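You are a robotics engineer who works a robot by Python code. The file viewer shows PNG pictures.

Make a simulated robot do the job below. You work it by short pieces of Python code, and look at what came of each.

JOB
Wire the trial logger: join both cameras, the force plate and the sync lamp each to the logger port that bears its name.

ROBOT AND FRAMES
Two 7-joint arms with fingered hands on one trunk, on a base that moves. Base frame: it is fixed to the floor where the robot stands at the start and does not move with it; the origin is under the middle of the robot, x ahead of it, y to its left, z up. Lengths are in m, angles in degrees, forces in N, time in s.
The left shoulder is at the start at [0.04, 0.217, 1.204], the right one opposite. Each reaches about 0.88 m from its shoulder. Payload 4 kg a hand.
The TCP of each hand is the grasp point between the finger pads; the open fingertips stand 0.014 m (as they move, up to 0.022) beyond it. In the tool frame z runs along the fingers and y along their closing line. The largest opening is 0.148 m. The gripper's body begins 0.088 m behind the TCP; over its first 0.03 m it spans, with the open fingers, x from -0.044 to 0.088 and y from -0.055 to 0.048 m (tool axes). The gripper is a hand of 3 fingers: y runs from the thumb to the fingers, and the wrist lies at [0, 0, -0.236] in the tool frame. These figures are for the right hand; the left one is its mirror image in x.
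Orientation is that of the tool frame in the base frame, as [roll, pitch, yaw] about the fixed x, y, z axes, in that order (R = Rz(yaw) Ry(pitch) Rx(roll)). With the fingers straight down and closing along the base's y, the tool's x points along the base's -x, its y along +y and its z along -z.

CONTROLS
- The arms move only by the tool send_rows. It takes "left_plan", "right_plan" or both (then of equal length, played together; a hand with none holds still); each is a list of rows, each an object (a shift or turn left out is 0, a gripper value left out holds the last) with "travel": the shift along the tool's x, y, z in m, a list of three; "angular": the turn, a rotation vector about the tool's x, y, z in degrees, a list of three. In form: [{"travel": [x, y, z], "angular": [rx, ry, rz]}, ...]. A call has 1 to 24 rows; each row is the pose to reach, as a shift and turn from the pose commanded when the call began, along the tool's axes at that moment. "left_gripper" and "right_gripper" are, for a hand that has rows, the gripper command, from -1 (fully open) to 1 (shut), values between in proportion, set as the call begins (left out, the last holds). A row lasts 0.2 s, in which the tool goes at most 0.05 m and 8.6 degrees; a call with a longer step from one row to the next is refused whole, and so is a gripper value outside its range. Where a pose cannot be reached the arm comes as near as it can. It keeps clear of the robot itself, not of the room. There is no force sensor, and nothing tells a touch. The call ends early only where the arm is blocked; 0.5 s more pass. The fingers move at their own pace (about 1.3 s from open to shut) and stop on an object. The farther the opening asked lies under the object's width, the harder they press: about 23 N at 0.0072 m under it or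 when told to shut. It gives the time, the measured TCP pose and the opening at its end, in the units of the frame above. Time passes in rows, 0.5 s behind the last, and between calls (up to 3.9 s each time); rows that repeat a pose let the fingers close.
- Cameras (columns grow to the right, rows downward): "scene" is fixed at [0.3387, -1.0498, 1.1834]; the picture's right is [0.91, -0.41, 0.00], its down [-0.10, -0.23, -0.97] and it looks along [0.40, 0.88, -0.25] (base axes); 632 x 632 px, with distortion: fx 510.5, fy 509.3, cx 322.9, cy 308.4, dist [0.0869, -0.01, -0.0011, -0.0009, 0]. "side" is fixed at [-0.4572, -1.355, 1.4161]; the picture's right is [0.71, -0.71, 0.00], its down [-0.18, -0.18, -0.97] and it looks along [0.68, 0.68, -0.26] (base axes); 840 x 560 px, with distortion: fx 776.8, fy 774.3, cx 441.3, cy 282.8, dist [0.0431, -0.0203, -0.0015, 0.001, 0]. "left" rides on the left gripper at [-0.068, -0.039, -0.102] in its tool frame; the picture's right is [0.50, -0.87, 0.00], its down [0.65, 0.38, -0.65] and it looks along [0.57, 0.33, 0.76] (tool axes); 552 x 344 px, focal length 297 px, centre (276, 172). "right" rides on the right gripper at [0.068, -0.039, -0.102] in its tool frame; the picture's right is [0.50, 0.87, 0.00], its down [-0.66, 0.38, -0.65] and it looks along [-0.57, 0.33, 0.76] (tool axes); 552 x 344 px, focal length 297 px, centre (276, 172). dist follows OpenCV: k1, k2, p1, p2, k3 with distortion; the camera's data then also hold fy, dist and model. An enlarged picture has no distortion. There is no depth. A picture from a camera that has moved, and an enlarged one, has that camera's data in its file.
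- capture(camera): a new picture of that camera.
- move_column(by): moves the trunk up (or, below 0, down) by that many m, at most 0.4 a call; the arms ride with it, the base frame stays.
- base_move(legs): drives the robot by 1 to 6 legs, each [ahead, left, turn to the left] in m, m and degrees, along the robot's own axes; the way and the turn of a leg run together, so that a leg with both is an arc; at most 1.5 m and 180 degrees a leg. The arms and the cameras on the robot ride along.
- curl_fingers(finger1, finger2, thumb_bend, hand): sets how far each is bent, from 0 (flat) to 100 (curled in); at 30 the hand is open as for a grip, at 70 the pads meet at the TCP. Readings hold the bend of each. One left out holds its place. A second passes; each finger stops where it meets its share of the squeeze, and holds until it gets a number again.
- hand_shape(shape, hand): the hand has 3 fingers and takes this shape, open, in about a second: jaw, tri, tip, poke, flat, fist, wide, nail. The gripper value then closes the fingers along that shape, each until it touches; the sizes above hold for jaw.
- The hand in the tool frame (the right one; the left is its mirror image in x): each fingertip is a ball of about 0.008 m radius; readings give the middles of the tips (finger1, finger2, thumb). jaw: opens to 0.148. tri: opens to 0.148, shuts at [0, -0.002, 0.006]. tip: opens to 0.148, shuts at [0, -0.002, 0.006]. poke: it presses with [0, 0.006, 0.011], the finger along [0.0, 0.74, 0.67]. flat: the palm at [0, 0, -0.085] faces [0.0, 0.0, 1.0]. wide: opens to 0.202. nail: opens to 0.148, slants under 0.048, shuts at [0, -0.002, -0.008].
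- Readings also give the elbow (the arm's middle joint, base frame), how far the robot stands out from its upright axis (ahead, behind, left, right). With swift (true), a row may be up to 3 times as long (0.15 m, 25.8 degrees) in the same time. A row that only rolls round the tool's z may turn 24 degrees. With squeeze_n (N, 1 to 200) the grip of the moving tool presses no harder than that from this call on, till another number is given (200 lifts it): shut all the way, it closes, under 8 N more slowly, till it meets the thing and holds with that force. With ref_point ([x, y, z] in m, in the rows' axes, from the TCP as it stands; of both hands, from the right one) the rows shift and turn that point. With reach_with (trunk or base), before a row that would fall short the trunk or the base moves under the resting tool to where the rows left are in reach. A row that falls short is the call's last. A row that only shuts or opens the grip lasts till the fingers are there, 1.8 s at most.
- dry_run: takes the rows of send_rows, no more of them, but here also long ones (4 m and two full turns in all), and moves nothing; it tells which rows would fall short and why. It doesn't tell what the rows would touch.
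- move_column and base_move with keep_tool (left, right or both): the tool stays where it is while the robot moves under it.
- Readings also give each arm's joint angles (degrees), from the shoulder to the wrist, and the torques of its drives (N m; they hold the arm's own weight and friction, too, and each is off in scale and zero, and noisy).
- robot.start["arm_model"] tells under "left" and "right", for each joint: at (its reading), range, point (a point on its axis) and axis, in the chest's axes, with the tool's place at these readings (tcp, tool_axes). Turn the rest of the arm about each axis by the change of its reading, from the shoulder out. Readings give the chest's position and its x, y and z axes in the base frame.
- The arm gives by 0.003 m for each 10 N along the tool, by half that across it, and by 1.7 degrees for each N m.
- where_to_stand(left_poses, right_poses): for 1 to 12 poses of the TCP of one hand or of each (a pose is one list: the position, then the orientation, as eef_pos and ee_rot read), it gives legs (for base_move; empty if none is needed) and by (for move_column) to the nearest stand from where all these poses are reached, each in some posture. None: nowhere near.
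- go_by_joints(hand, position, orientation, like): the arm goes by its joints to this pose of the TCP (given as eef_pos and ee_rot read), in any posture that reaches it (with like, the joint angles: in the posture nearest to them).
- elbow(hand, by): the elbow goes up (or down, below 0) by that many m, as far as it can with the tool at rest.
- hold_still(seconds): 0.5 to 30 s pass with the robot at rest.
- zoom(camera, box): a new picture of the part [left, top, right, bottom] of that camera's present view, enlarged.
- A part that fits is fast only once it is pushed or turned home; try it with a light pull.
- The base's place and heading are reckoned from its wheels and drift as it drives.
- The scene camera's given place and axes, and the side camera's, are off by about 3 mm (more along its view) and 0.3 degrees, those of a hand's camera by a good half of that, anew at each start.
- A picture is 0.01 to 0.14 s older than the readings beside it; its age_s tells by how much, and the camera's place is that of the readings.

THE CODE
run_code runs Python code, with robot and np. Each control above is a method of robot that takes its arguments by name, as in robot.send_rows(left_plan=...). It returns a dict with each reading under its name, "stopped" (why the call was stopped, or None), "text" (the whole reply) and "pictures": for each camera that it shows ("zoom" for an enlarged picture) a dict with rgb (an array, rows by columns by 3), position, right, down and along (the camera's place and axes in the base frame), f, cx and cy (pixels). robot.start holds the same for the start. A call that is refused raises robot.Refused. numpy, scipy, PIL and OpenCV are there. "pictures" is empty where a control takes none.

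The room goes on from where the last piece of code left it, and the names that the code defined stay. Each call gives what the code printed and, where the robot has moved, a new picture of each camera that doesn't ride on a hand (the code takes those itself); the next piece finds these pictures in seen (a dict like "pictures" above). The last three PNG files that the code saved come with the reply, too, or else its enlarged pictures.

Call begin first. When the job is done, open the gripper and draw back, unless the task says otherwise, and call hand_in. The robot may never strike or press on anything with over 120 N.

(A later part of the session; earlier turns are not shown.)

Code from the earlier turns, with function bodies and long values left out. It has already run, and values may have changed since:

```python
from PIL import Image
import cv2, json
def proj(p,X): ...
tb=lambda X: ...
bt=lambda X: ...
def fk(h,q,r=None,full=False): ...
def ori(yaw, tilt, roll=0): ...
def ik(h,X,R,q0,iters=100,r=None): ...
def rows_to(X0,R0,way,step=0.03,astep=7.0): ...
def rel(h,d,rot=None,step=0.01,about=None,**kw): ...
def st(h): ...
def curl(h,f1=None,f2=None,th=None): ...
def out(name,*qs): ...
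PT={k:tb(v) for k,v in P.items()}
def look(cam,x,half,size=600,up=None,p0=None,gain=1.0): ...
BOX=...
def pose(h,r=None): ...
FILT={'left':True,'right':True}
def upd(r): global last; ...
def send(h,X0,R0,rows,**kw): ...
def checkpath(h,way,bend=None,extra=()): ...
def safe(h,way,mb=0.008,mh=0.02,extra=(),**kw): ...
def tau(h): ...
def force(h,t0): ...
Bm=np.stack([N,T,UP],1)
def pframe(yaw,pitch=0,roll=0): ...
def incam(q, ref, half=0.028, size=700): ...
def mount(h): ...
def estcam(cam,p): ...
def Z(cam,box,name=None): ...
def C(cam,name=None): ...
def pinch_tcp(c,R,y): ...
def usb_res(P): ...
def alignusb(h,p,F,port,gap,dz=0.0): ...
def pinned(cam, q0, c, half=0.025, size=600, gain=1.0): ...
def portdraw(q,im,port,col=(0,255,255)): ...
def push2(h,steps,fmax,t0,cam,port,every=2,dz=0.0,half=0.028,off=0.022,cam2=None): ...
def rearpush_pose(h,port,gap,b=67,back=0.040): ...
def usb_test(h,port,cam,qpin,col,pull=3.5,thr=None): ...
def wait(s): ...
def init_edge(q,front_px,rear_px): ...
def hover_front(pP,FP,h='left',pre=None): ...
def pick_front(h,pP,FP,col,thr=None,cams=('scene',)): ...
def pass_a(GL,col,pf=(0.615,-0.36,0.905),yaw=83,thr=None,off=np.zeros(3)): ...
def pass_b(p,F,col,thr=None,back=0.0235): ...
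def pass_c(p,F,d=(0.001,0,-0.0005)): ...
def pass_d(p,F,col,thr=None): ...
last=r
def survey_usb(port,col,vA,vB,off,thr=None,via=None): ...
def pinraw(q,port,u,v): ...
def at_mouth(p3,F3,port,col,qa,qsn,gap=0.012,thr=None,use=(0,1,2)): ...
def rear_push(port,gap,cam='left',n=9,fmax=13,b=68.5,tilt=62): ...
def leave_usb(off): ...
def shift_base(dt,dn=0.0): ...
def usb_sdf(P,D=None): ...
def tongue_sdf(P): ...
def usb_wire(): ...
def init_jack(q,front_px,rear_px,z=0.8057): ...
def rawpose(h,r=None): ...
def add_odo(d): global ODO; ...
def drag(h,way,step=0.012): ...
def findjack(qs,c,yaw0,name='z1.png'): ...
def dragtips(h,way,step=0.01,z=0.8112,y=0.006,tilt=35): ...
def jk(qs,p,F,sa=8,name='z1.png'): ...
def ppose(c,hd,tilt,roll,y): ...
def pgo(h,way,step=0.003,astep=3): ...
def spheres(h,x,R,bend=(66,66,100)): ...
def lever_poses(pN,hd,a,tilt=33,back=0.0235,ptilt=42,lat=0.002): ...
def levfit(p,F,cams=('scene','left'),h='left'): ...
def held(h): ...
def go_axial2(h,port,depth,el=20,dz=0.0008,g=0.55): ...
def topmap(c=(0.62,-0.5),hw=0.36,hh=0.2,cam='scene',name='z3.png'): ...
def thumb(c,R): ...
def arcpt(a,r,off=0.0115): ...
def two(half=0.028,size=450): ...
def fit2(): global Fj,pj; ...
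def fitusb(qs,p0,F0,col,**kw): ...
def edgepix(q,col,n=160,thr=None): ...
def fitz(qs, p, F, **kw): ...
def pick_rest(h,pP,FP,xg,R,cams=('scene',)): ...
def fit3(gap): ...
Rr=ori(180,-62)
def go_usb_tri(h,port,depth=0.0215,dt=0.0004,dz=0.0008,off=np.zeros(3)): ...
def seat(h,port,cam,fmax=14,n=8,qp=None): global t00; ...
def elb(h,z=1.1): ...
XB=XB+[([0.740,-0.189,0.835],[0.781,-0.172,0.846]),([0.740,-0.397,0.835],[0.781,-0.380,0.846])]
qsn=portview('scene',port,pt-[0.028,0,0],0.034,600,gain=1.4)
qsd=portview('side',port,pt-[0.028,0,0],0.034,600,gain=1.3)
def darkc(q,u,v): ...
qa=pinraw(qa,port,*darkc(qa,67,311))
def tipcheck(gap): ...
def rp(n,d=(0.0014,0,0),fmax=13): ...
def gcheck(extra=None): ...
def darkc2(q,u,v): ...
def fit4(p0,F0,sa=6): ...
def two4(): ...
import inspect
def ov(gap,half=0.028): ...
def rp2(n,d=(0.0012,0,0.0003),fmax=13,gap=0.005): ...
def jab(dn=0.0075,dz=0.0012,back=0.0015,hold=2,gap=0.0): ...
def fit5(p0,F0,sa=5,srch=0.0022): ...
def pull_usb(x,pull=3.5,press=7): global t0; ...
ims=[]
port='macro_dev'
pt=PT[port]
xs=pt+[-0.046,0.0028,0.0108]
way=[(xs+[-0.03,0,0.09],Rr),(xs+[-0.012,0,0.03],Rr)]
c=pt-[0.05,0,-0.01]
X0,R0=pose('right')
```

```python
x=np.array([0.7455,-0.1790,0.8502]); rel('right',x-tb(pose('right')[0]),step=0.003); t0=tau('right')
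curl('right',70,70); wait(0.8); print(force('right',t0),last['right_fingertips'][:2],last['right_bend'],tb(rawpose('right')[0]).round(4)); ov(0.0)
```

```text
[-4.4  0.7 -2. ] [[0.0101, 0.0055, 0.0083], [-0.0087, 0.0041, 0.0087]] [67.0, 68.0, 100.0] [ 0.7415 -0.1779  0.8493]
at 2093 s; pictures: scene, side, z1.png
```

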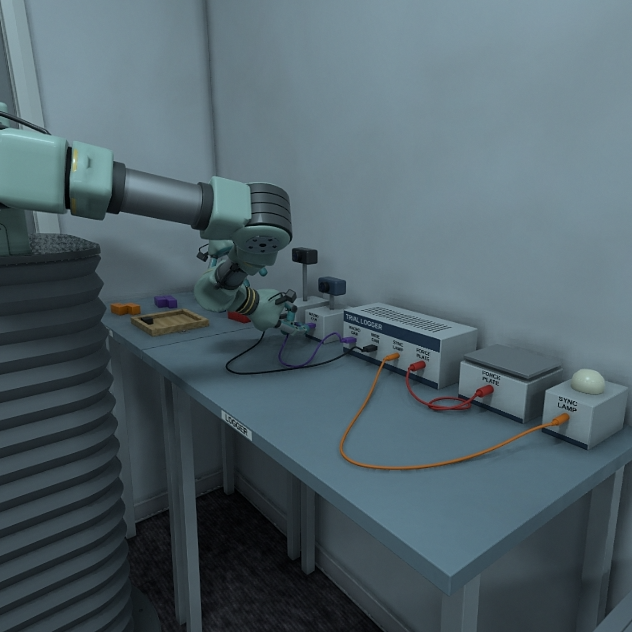

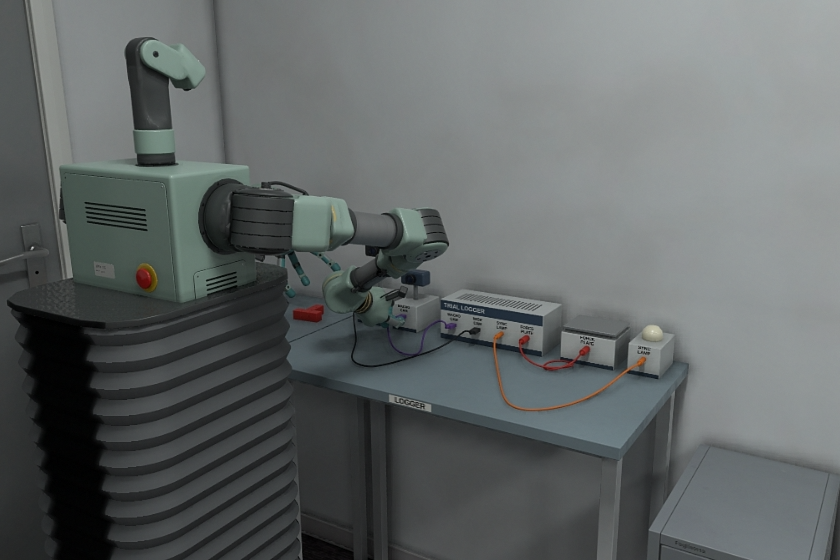

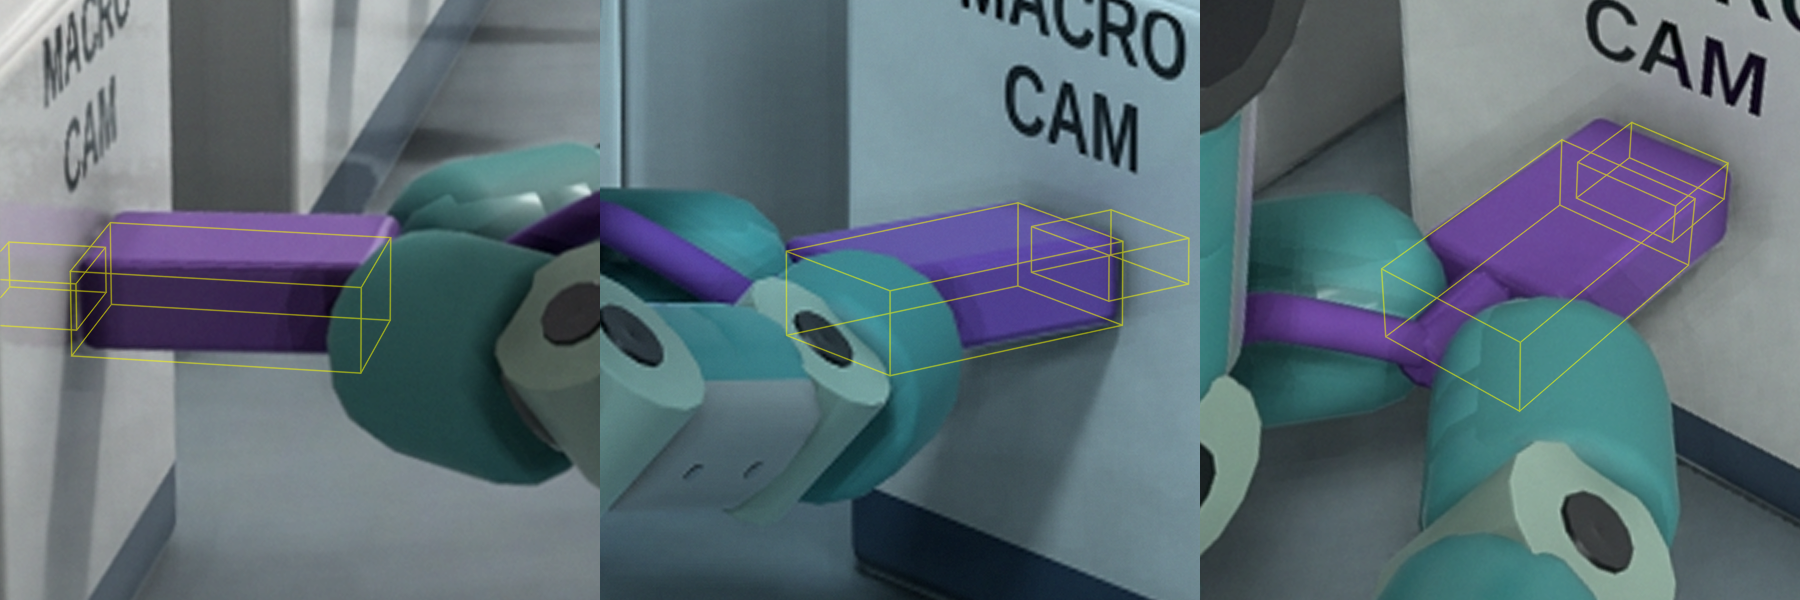

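```python
rp2(5,d=(0.001,0.0,-0.0002),gap=0.0,fmax=11.5)
```

```text
0 [-8.5 -0.1 -0.1] [ 0.7416 -0.1779  0.849 ] [ 0.7465 -0.179   0.85  ] [[0.0101, 0.0055, 0.0083], [-0.0087, 0.0041, 0.0087]]
1 [-9.7  0.6 -0.5] [ 0.7414 -0.1777  0.8487] [ 0.7475 -0.179   0.8498] [[0.0101, 0.0055, 0.0083], [-0.0087, 0.0041, 0.0087]]
2 [-10.5   0.7  -0.2] [ 0.7415 -0.1776  0.8486] [ 0.7485 -0.179   0.8496] [[0.0101, 0.0055, 0.0083], [-0.0094, 0.0066, 0.0075]]
3 [-14.5  -0.5   0.8] [ 0.7418 -0.1773  0.8483] [ 0.7495 -0.179   0.8494] [[0.0097, 0.0057, 0.0078], [-0.0094, 0.0066, 0.0075]]
at 2096 s; pictures: scene, side, z1.png
```

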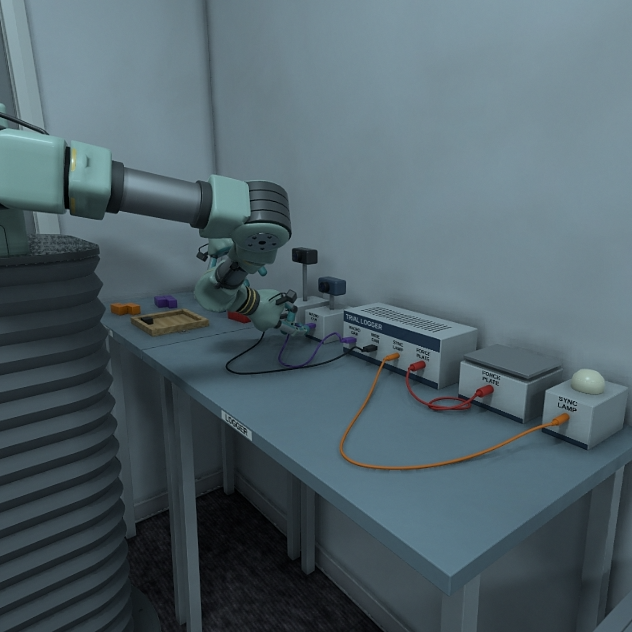

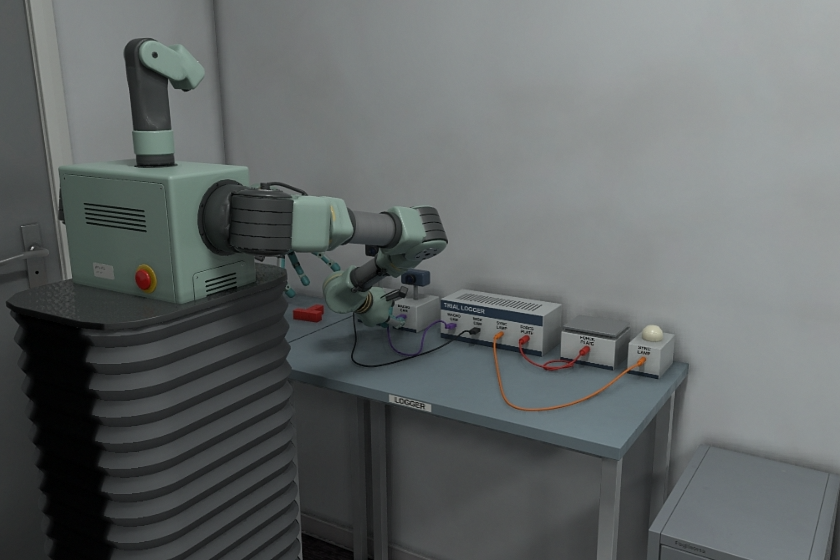

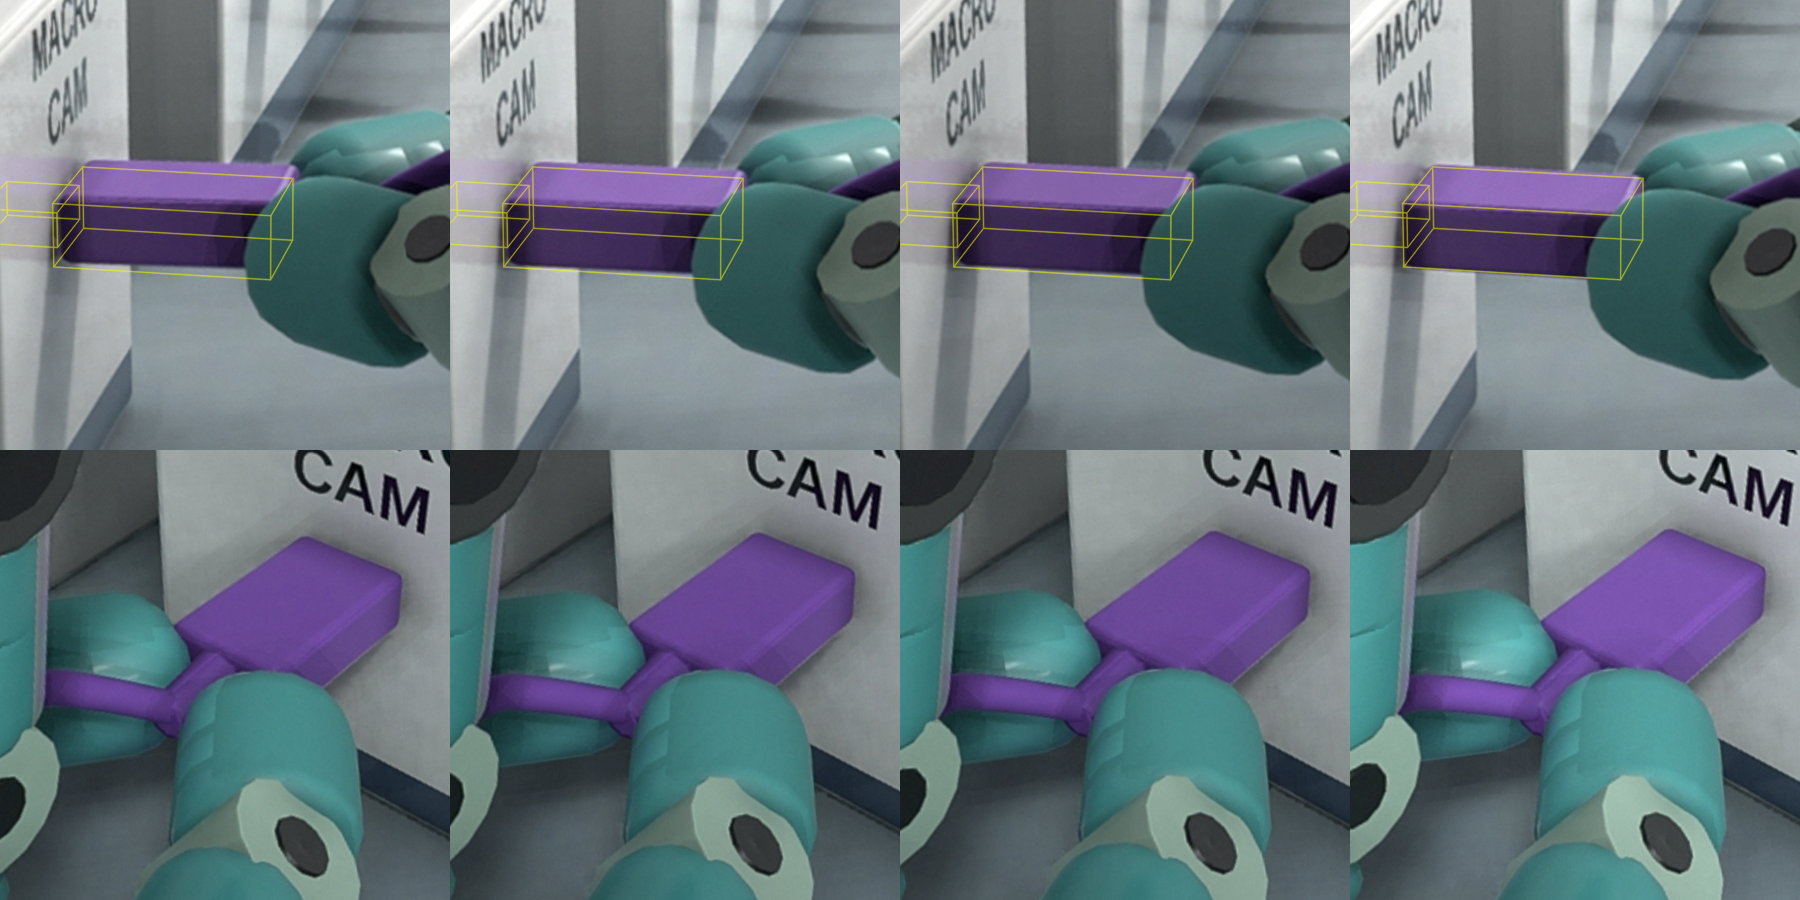

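```python
rel('right',[-0.0055,0,0.0003]); print(force('right',t0)); curl('right',61,61); wait(0.4); rel('right',[-0.012,0,0.002],step=0.006)
p,F=fit5(pt-[0.0003,0,0],pframe(1,0,0),srch=0.003)
out('z2.png',look('left',pt-[0.004,0,0],0.011,450,gain=1.5),look('scene',pt-[0.004,0,0],0.014,450,gain=1.5),look('left',pt-[0.05,0,0],0.06,450,gain=1.4),look('scene',pt-[0.05,0,0],0.06,450,gain=1.5))
```

```text
[-5.   1.  -1.7]
face [ 0.7801 -0.1813  0.8409] ypr [-0.0, -0.3, -3.1] inl [181, 190] shifts [-0.   0.4 -0.  -0.4]
face rel [-0.6 -0.6  0.7] rear [-30.6  -0.5   0.9]
at 2099 s; pictures: scene, side, z1.png, z2.png
```

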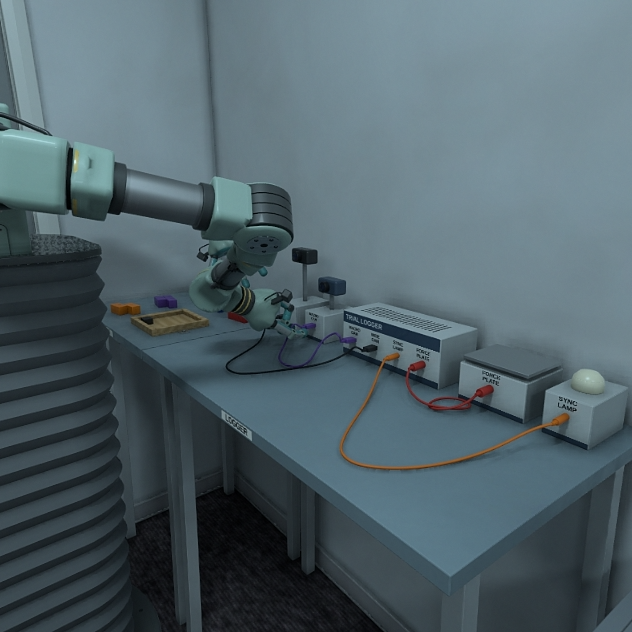

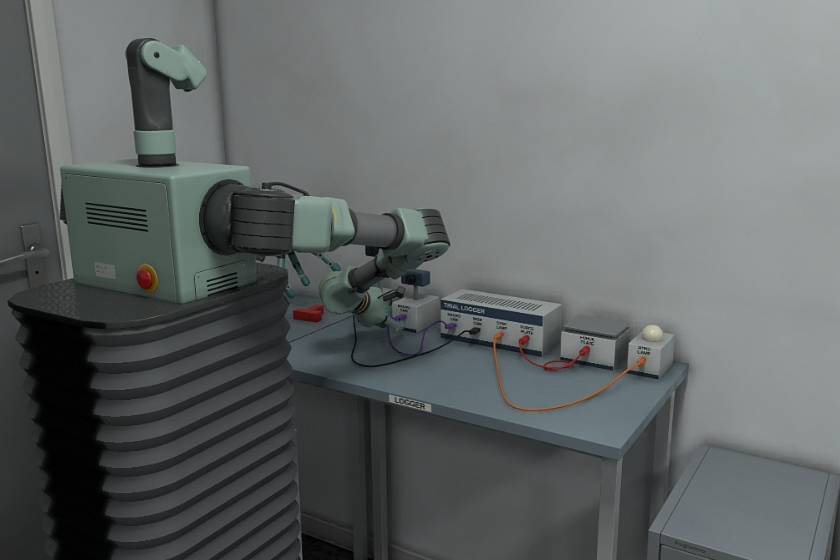

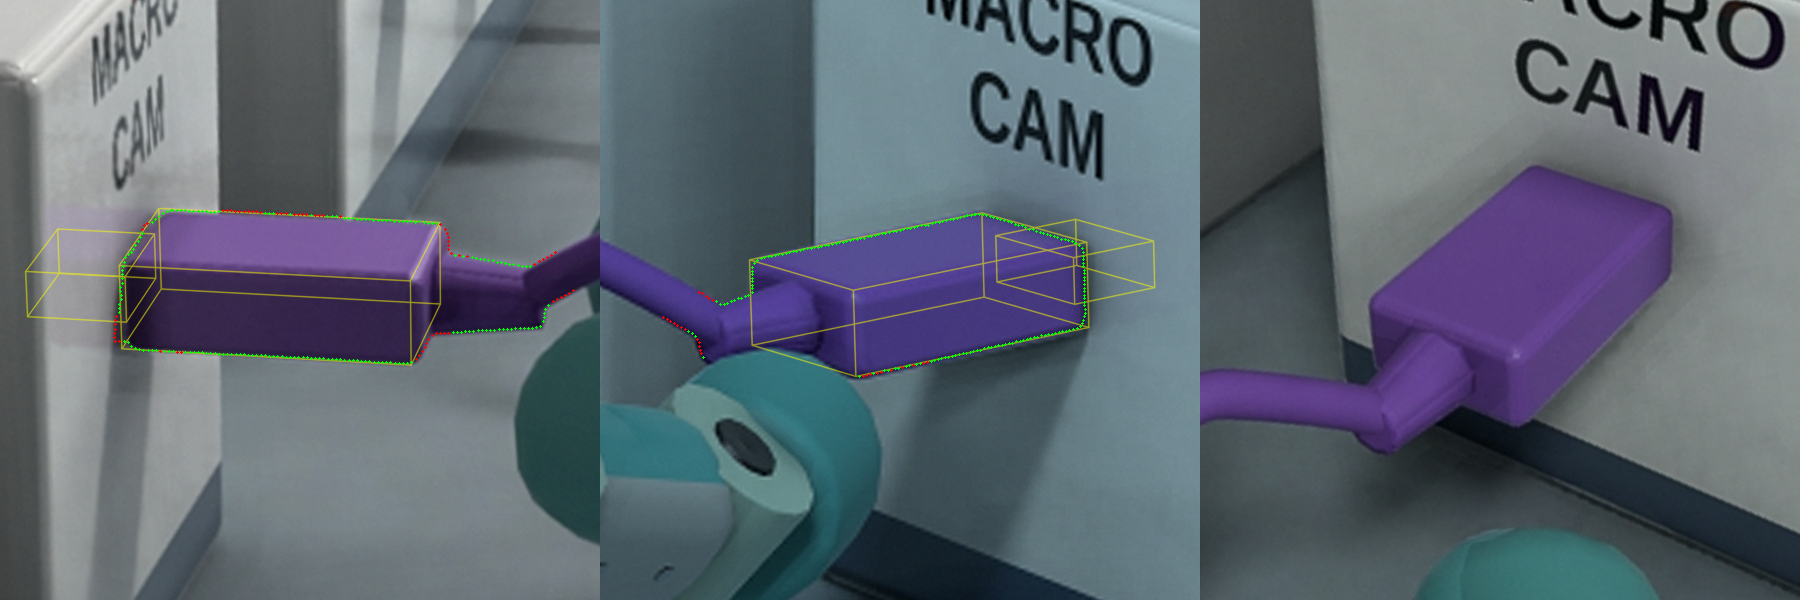

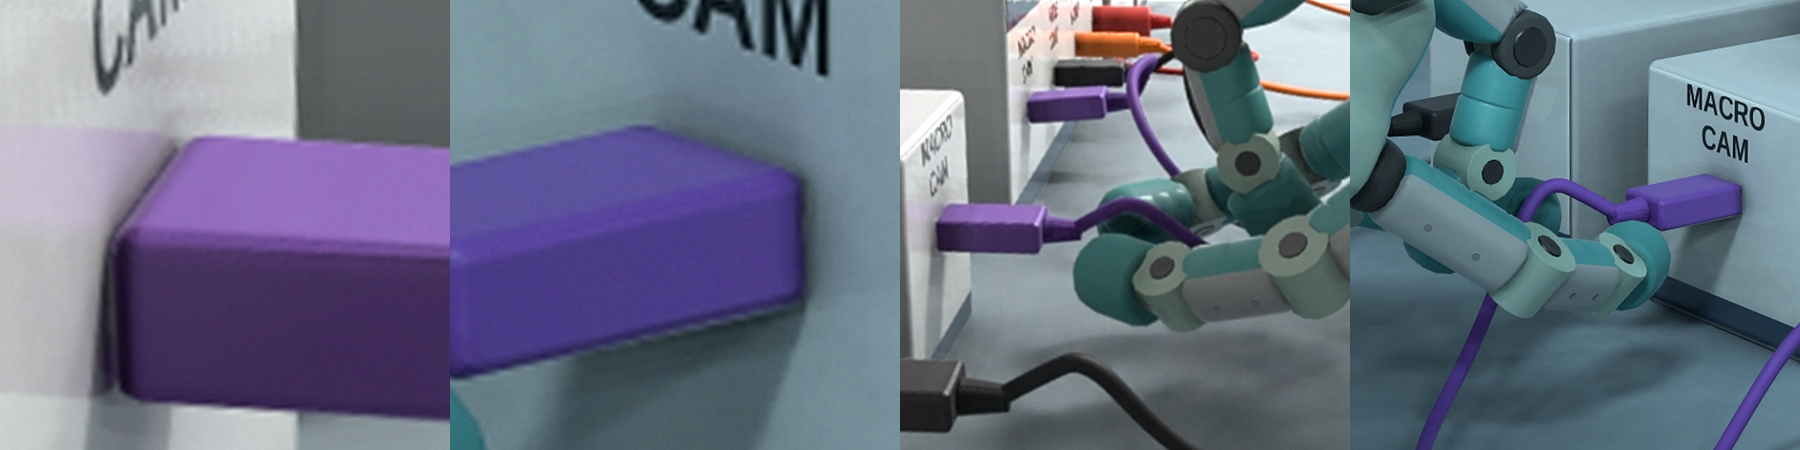

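```python
curl('right',55,55); FILT['right']=True
rel('right',[-0.01,0,0.03],step=0.01); rel('right',[-0.03,0,0.07],step=0.02)
q0_=last['right_joint angles']
for k in('L_macro','L_wide'):
    x=PT[k]+[-0.03,0.002,0.0105]; q,ok=ik('right',bt(x),Rr,q0_); print(k,q.round(),ok); q0_=q
    xx,RR,pts,axs=fk('right',q,full=True); print(tb(np.array(pts)).round(3))
print([ (j['range']) for j in robot.start['arm_model']['right']['joints']] if 'joints' in robot.start['arm_model']['right'] else robot.start['arm_model']['right'])
```

```text
L_macro [  85.   36. -128.  102.   18.  -71.  -39.] True
[[ 0.145 -0.255  1.19 ]
 [ 0.146 -0.325  1.19 ]
 [ 0.235 -0.388  1.182]
 [ 0.455 -0.516  1.143]
 [ 0.501 -0.463  1.081]
 [ 0.543 -0.322  0.961]
 [ 0.591 -0.322  0.936]]
L_wide [  86.   43. -131.  101.   10.  -62.  -40.] True
[[ 0.145 -0.255  1.19 ]
 [ 0.146 -0.325  1.19 ]
 [ 0.227 -0.399  1.185]
 [ 0.429 -0.555  1.153]
 [ 0.482 -0.512  1.088]
 [ 0.543 -0.386  0.961]
 [ 0.591 -0.386  0.936]]
{'at': [-19.47, 135.25, 26.2, 106.21, -77.51, 94.11, 92.22], 'range': [[-66.0, 170.0], [-23.0, 147.0], [-147.0, 147.0], [2.0, 144.0], [-164.0, 164.0], [-164.0, 164.0], [-172.0, 172.0]], 'point': [[0.035, -0.1453, 0.0011], [0.035, -0.2155, 0.0012], [0.0606, -0.2925, 0.0747], [0.149, -0.4629, 0.2462], [0.239, -0.4364, 0.2487], [0.3989, -0.3424, 0.2129], [0.3993, -0.3424, 0.1579]], 'axis': [[0.0, -1.0, 0.0009], [-0.9442, 0.0003, 0.3295], [0.234, -0.7034, 0.6712], [-0.2088, 0.6379, 0.7413], [0.8465, 0.4974, -0.1897], [-0.0297, 0.8653, -0.5004], [0.008, 0.0, -1.0]], 'slides': [False, False, False, False, False, False, False], 'tcp': [0.4008, -0.3424, -0.0228], 'tool_axes': [[-1.0, -0.0002, -0.008], [-0.0002, 1.0, 0.0], [0.008, 0.0, -1.0]]}
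at 2103 s; pictures: scene, side
```

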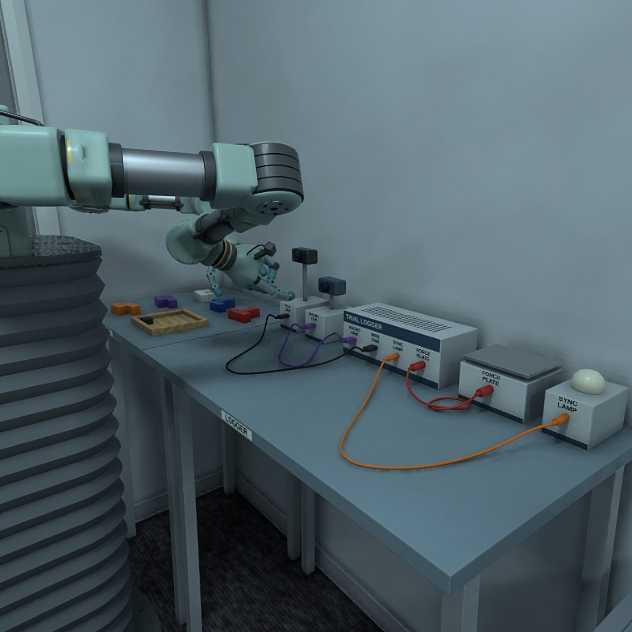

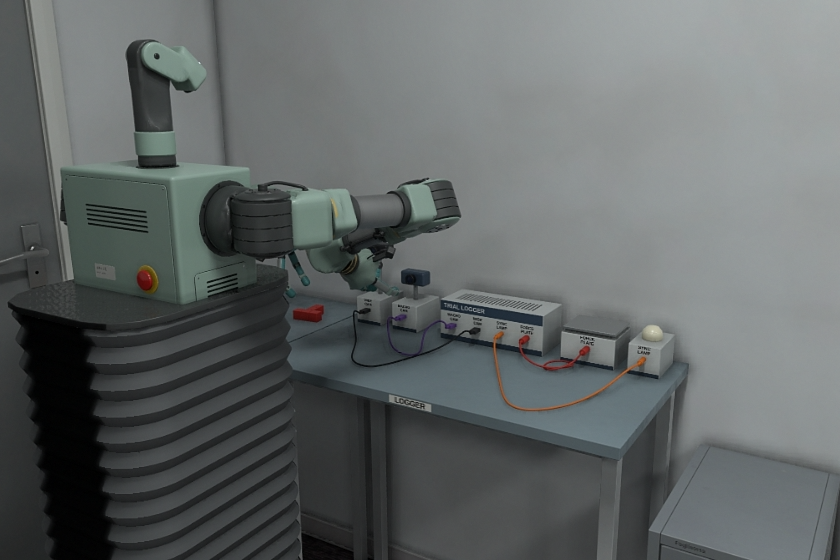

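```python
port='L_macro'; pt=PT[port]; col='purple'; print(pt)
safe('right',[(np.array([0.66,-0.25,0.96]),ori(180,-50)),(np.array([0.70,-0.30,0.94]),ori(180,-40))],extra=XB); st('right')
c=pt+[-0.06,0.04,-0.01]
qs_=[pinned('left',qa,c,0.09,gain=1.4),pinned('scene',qsn,c,0.09,gain=1.5),look('right',c,0.09,600,gain=1.4)]
out('z1.png',*qs_)
out('z2.png',cv2.resize(C('right')['rgb'],None,fx=2,fy=2))
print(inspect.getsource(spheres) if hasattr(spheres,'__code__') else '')
```

```text
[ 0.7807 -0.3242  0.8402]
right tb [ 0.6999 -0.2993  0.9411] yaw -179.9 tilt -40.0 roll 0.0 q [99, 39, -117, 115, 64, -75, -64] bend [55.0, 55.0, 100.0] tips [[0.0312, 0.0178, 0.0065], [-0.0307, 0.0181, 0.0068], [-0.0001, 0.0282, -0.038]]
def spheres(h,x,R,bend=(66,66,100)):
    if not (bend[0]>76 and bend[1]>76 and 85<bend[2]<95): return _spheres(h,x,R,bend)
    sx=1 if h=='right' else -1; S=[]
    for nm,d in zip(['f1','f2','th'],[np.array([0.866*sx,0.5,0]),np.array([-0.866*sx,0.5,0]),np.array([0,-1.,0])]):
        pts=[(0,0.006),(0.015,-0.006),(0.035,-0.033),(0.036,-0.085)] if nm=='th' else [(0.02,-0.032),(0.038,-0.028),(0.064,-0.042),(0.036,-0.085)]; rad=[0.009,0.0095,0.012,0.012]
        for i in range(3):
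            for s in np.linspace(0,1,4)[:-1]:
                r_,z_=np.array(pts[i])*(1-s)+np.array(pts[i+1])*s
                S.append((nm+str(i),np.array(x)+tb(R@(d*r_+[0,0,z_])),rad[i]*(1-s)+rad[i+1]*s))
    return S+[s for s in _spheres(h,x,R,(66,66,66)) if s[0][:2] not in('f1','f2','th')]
at 2106 s; pictures: scene, side, z1.png, z2.png
```

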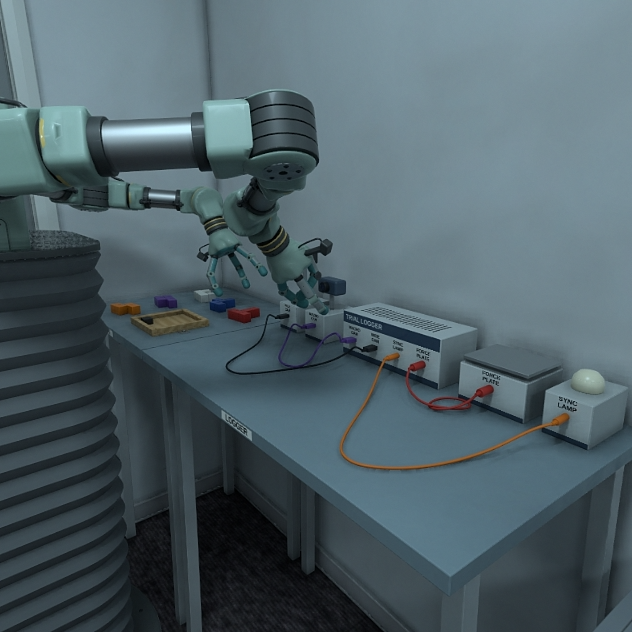

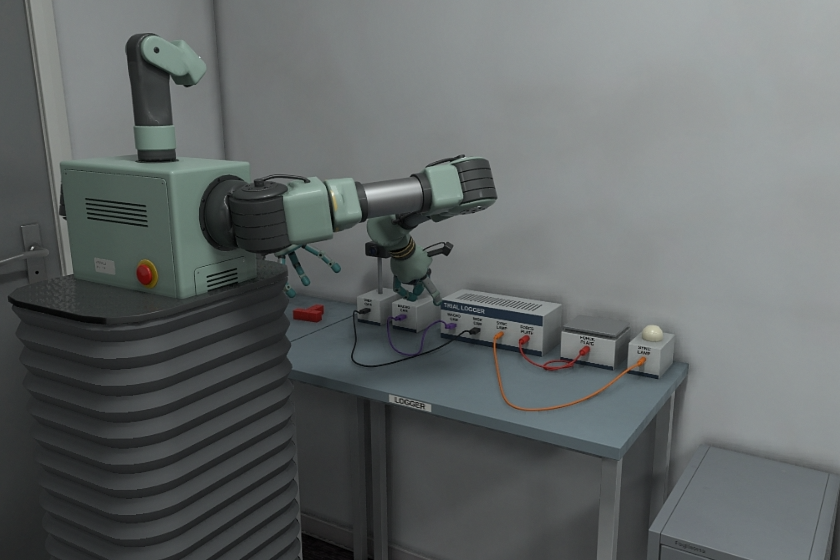

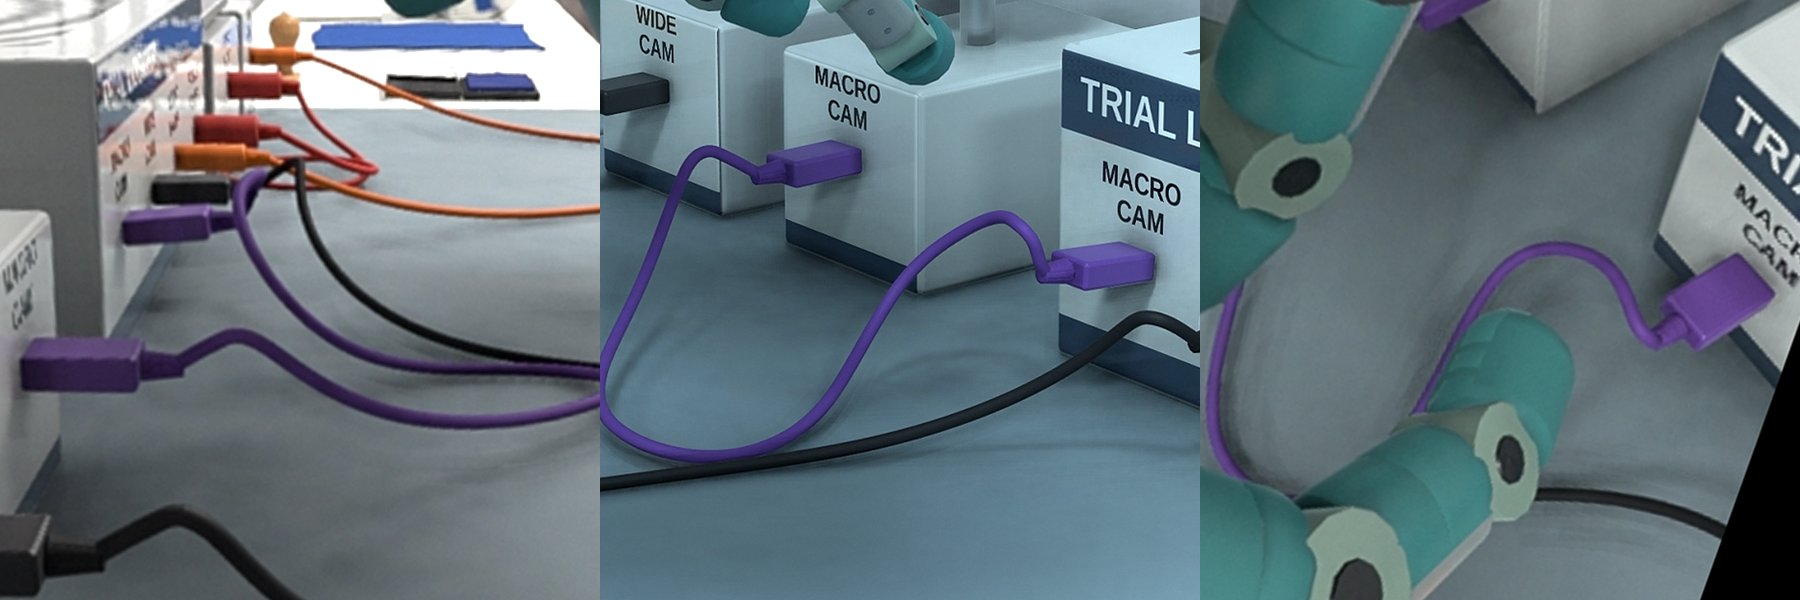

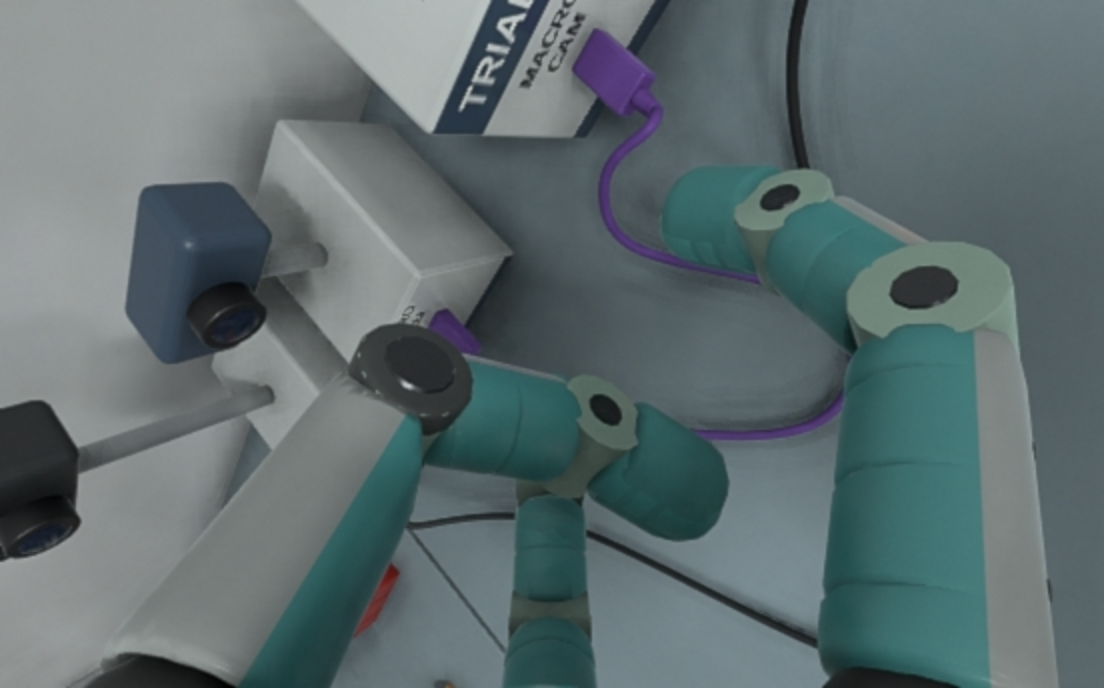

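```python
def carve(qs,colr,lo,hi,step=0.0015,need=None):
    g=np.stack(np.meshgrid(*[np.arange(a,b,step) for a,b in zip(lo,hi)],indexing='ij'),-1).reshape(-1,3); G=bt(g); cnt=np.zeros(len(g),int)
    for q in qs:
        m=colr(q['rgb']); m=cv2.dilate(m.astype(np.uint8),np.ones((5,5),np.uint8))>0
        uv=np.floor(proj(q,G)).astype(int); ok=(uv>=0).all(1)&(uv[:,0]<m.shape[1])&(uv[:,1]<m.shape[0])
        v=np.zeros(len(g),bool); v[ok]=m[uv[ok,1],uv[ok,0]]; cnt+=v
    return g[cnt>=(need or len(qs))]
def purp(im):
    im=im.astype(int); return (im[...,2]-im[...,1]>25)&(im[...,0]-im[...,1]>8)
qs_.append(pinned('side',qsd,c,0.09,gain=1.5))
G=carve([qs_[0],qs_[1],qs_[3]],purp,pt+[-0.16,-0.02,-0.04],pt+[-0.025,0.10,0.03])
Gr=(G-pt)*1000
def cl(Gr,r=7):
    P=Gr.copy(); o=[]
    while len(P):
        s=P[np.argmin(np.linalg.norm(P-(o[-1] if o else [-30,0,0]),axis=1))]; m=np.linalg.norm(P-s,axis=1)<r; o.append(P[m].mean(0)); P=P[~m]
    return np.array(o)
print(cl(Gr).round().tolist())
```

```text
[[-29.0, -1.0, 3.0], [-31.0, -1.0, 7.0], [-36.0, -6.0, 6.0], [-38.0, -11.0, 10.0], [-37.0, -17.0, 12.0], [-41.0, -19.0, 13.0], [-44.0, -13.0, 15.0], [-44.0, -3.0, 16.0], [-43.0, 3.0, 18.0], [-42.0, 10.0, 19.0], [-41.0, 16.0, 18.0], [-39.0, 24.0, 15.0], [-39.0, 29.0, 12.0], [-36.0, 33.0, 11.0], [-29.0, 36.0, 10.0], [-28.0, 29.0, 12.0], [-30.0, 25.0, 13.0], [-29.0, 18.0, 13.0], [-31.0, 11.0, 11.0], [-30.0, 6.0, 5.0], [-27.0, 7.0, 0.0], [-39.0, 1.0, 5.0], [-39.0, 0.0, 11.0], [-37.0, 5.0, 14.0], [-37.0, 10.0, 15.0], [-48.0, 11.0, 22.0], [-48.0, 4.0, 23.0], [-36.0, -5.0, 12.0], [-27.0, -10.0, 6.0], [-29.0, -14.0, 3.0], [-35.0, -18.0, 5.0], [-27.0, -20.0, 6.0], [-45.0, 34.0, 8.0], [-46.0, 38.0, 5.0], [-49.0, 42.0, 0.0], [-53.0, 45.0, -4.0], [-58.0, 46.0, -10.0], [-63.0, 46.0, -14.0], [-67.0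, 44.0, -18.0], [-71.0, 43.0, -22.0], [-76.0, 41.0, -25.0], [-82.0, 38.0, -28.0], [-88.0, 35.0, -30.0], [-94.0, 32.0, -32.0], [-101.0, 29.0, -34.0], [-107.0, 26.0, -35.0], [-113.0, 24.0, -35.0], [-119.0, 22.0, -36.0], [-126.0, 21.0, -36.0], [-133.0, 21.0, -36.0], [-140.0, 22.0, -36.0], [-146.0, 26.0, -35.0], [-150.0, 30.0, -35.0], [-149.0, 39.0, -37.0], [-146.0, 43.0, -39.0], [-145.0, 49.0, -38.0], [-145.0, 56.0, -37.0], [-147.0, 60.0, -36.0], [-146.0, 72.0, -30.0], [-143.0, 77.0, -29.0], [-138.0, 83.0, -28.0], [-134.0, 89.0, -27.0], [-130.0, 94.0, -26.0], [-125.0, 98.0, -26.0], [-122.0, 100.0, -25.0], [-138.0, 44.0, -40.0], [-68.0, 50.0, -31.0], [-61.0, 52.0, -27.0], [-56.0, 54.0, -23.0], [-51.0, 56.0, -19.0], [-54.0, 100.0, 17.0]]
at 2106 s; pictures: 4455_zoom.png
```

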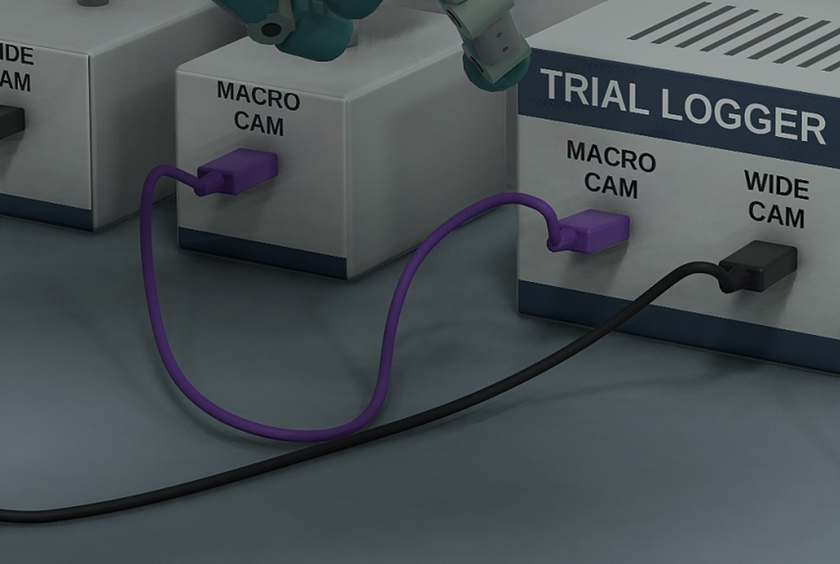

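```python
rel('right',[-0.02,0,0.03],step=0.015); curl('right',35,35); upd(robot.hand_shape(shape='poke',hand='right')); wait(1.0); st('right')
Rp=ori(180,-40); tipT=np.array(last['right_fingertips'][2]); print(tipT)
def tcp_tip(c,R,tl): return np.array(c)-tb(R@tl)
HO2=np.array([-0.0003,0.002,0.0005])
way=[(tcp_tip(pt+HO2+[-0.035,0.027,0.09],Rp,tipT),Rp),(tcp_tip(pt+HO2+[-0.024,0.027,0.035],Rp,tipT),Rp)]
print(checkpath('right',way+[(tcp_tip(pt+HO2+[-0.023,0.027,0.008],Rp,tipT),Rp)],extra=XB))
safe('right',way,extra=XB,mb=0.006); st('right')
def v3(c,half=0.06): out('z1.png',pinned('left',qa,c,half,gain=1.4),pinned('scene',qsn,c,half,gain=1.5),look('right',c,half,600,gain=1.4))
v3(pt+[-0.04,0.025,0.015])
```

```text
right tb [ 0.6802 -0.2992  0.9708] yaw -180.0 tilt -40.1 roll 0.1 q [103, 41, -117, 120, 68, -79, -62] bend [78.0, 78.0, 90.0] tips [[0.016, 0.0091, -0.0319], [-0.0162, 0.0102, -0.0334], [0.0003, -0.0003, 0.006]]
[ 0.0003 -0.0003  0.006 ]
(np.float64(0.0097), np.float64(0.2468))
right tb [ 0.7524 -0.2947  0.8806] yaw -180.0 tilt -40.0 roll 0.1 q [90, 34, -116, 99, 58, -66, -72] bend [78.0, 78.0, 90.0] tips [[0.0171, 0.0089, -0.0313], [-0.0162, 0.0102, -0.0334], [0.0003, -0.0003, 0.006]]
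at 2113 s; pictures: scene, side, z1.png
```

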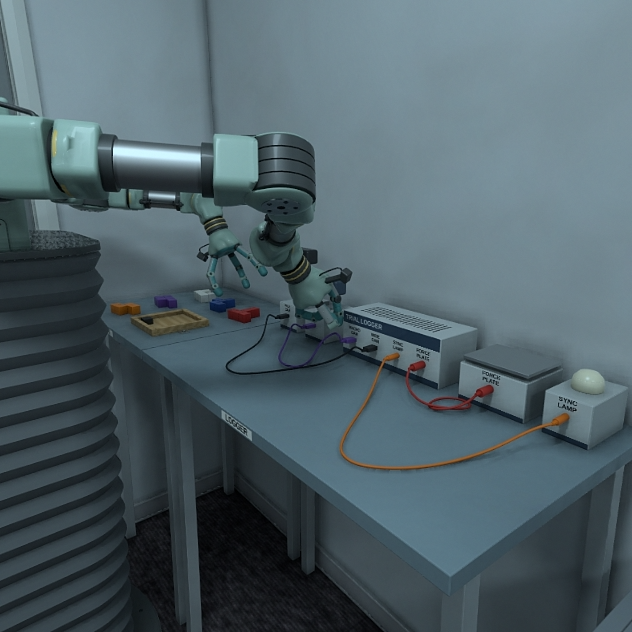

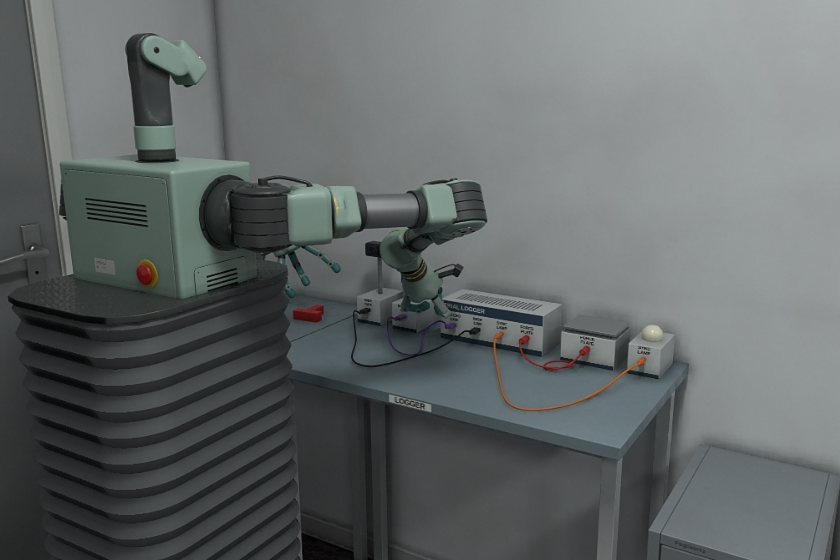

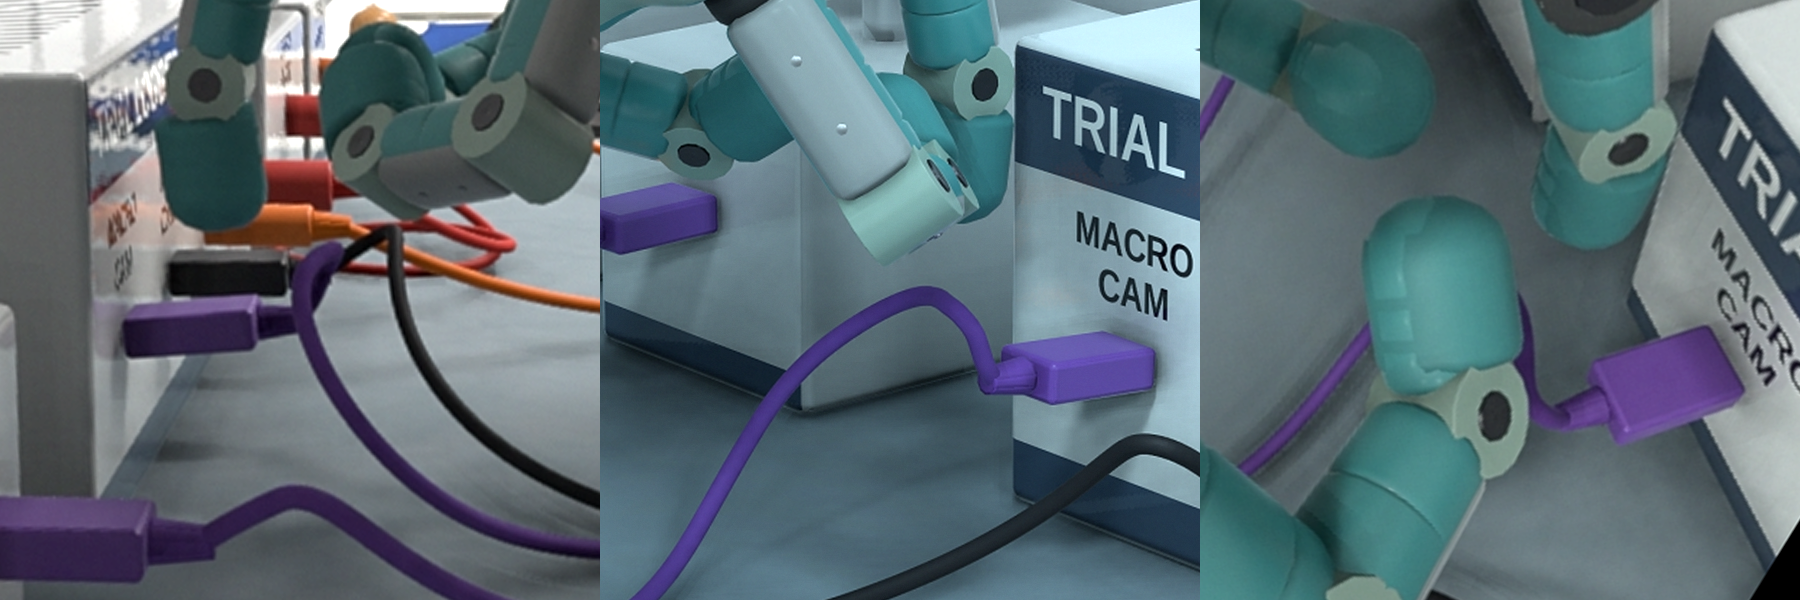

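```python
rel('right',[0.001,0,-0.026],step=0.006); t0=tau('right')
ims=[]
def s2(c,half=0.05): return np.vstack([pinned('left',qa,c,half,450,gain=1.4)['rgb'],pinned('scene',qsn,c,half,450,gain=1.5)['rgb']])
c=pt+[-0.045,0.02,0.005]; ims.append(s2(c))
for i in range(3):
    rel('right',[-0.006,-0.0005,-0.0005],step=0.003); print(force('right',t0)); ims.append(s2(c))
out('z1.png',*ims)
```

```text
[ 2.3  1.1 -1.4]
[ 0.7  0.4 -0.2]
[ 2.5  1.  -1.8]
at 2118 s; pictures: scene, side, z1.png
```

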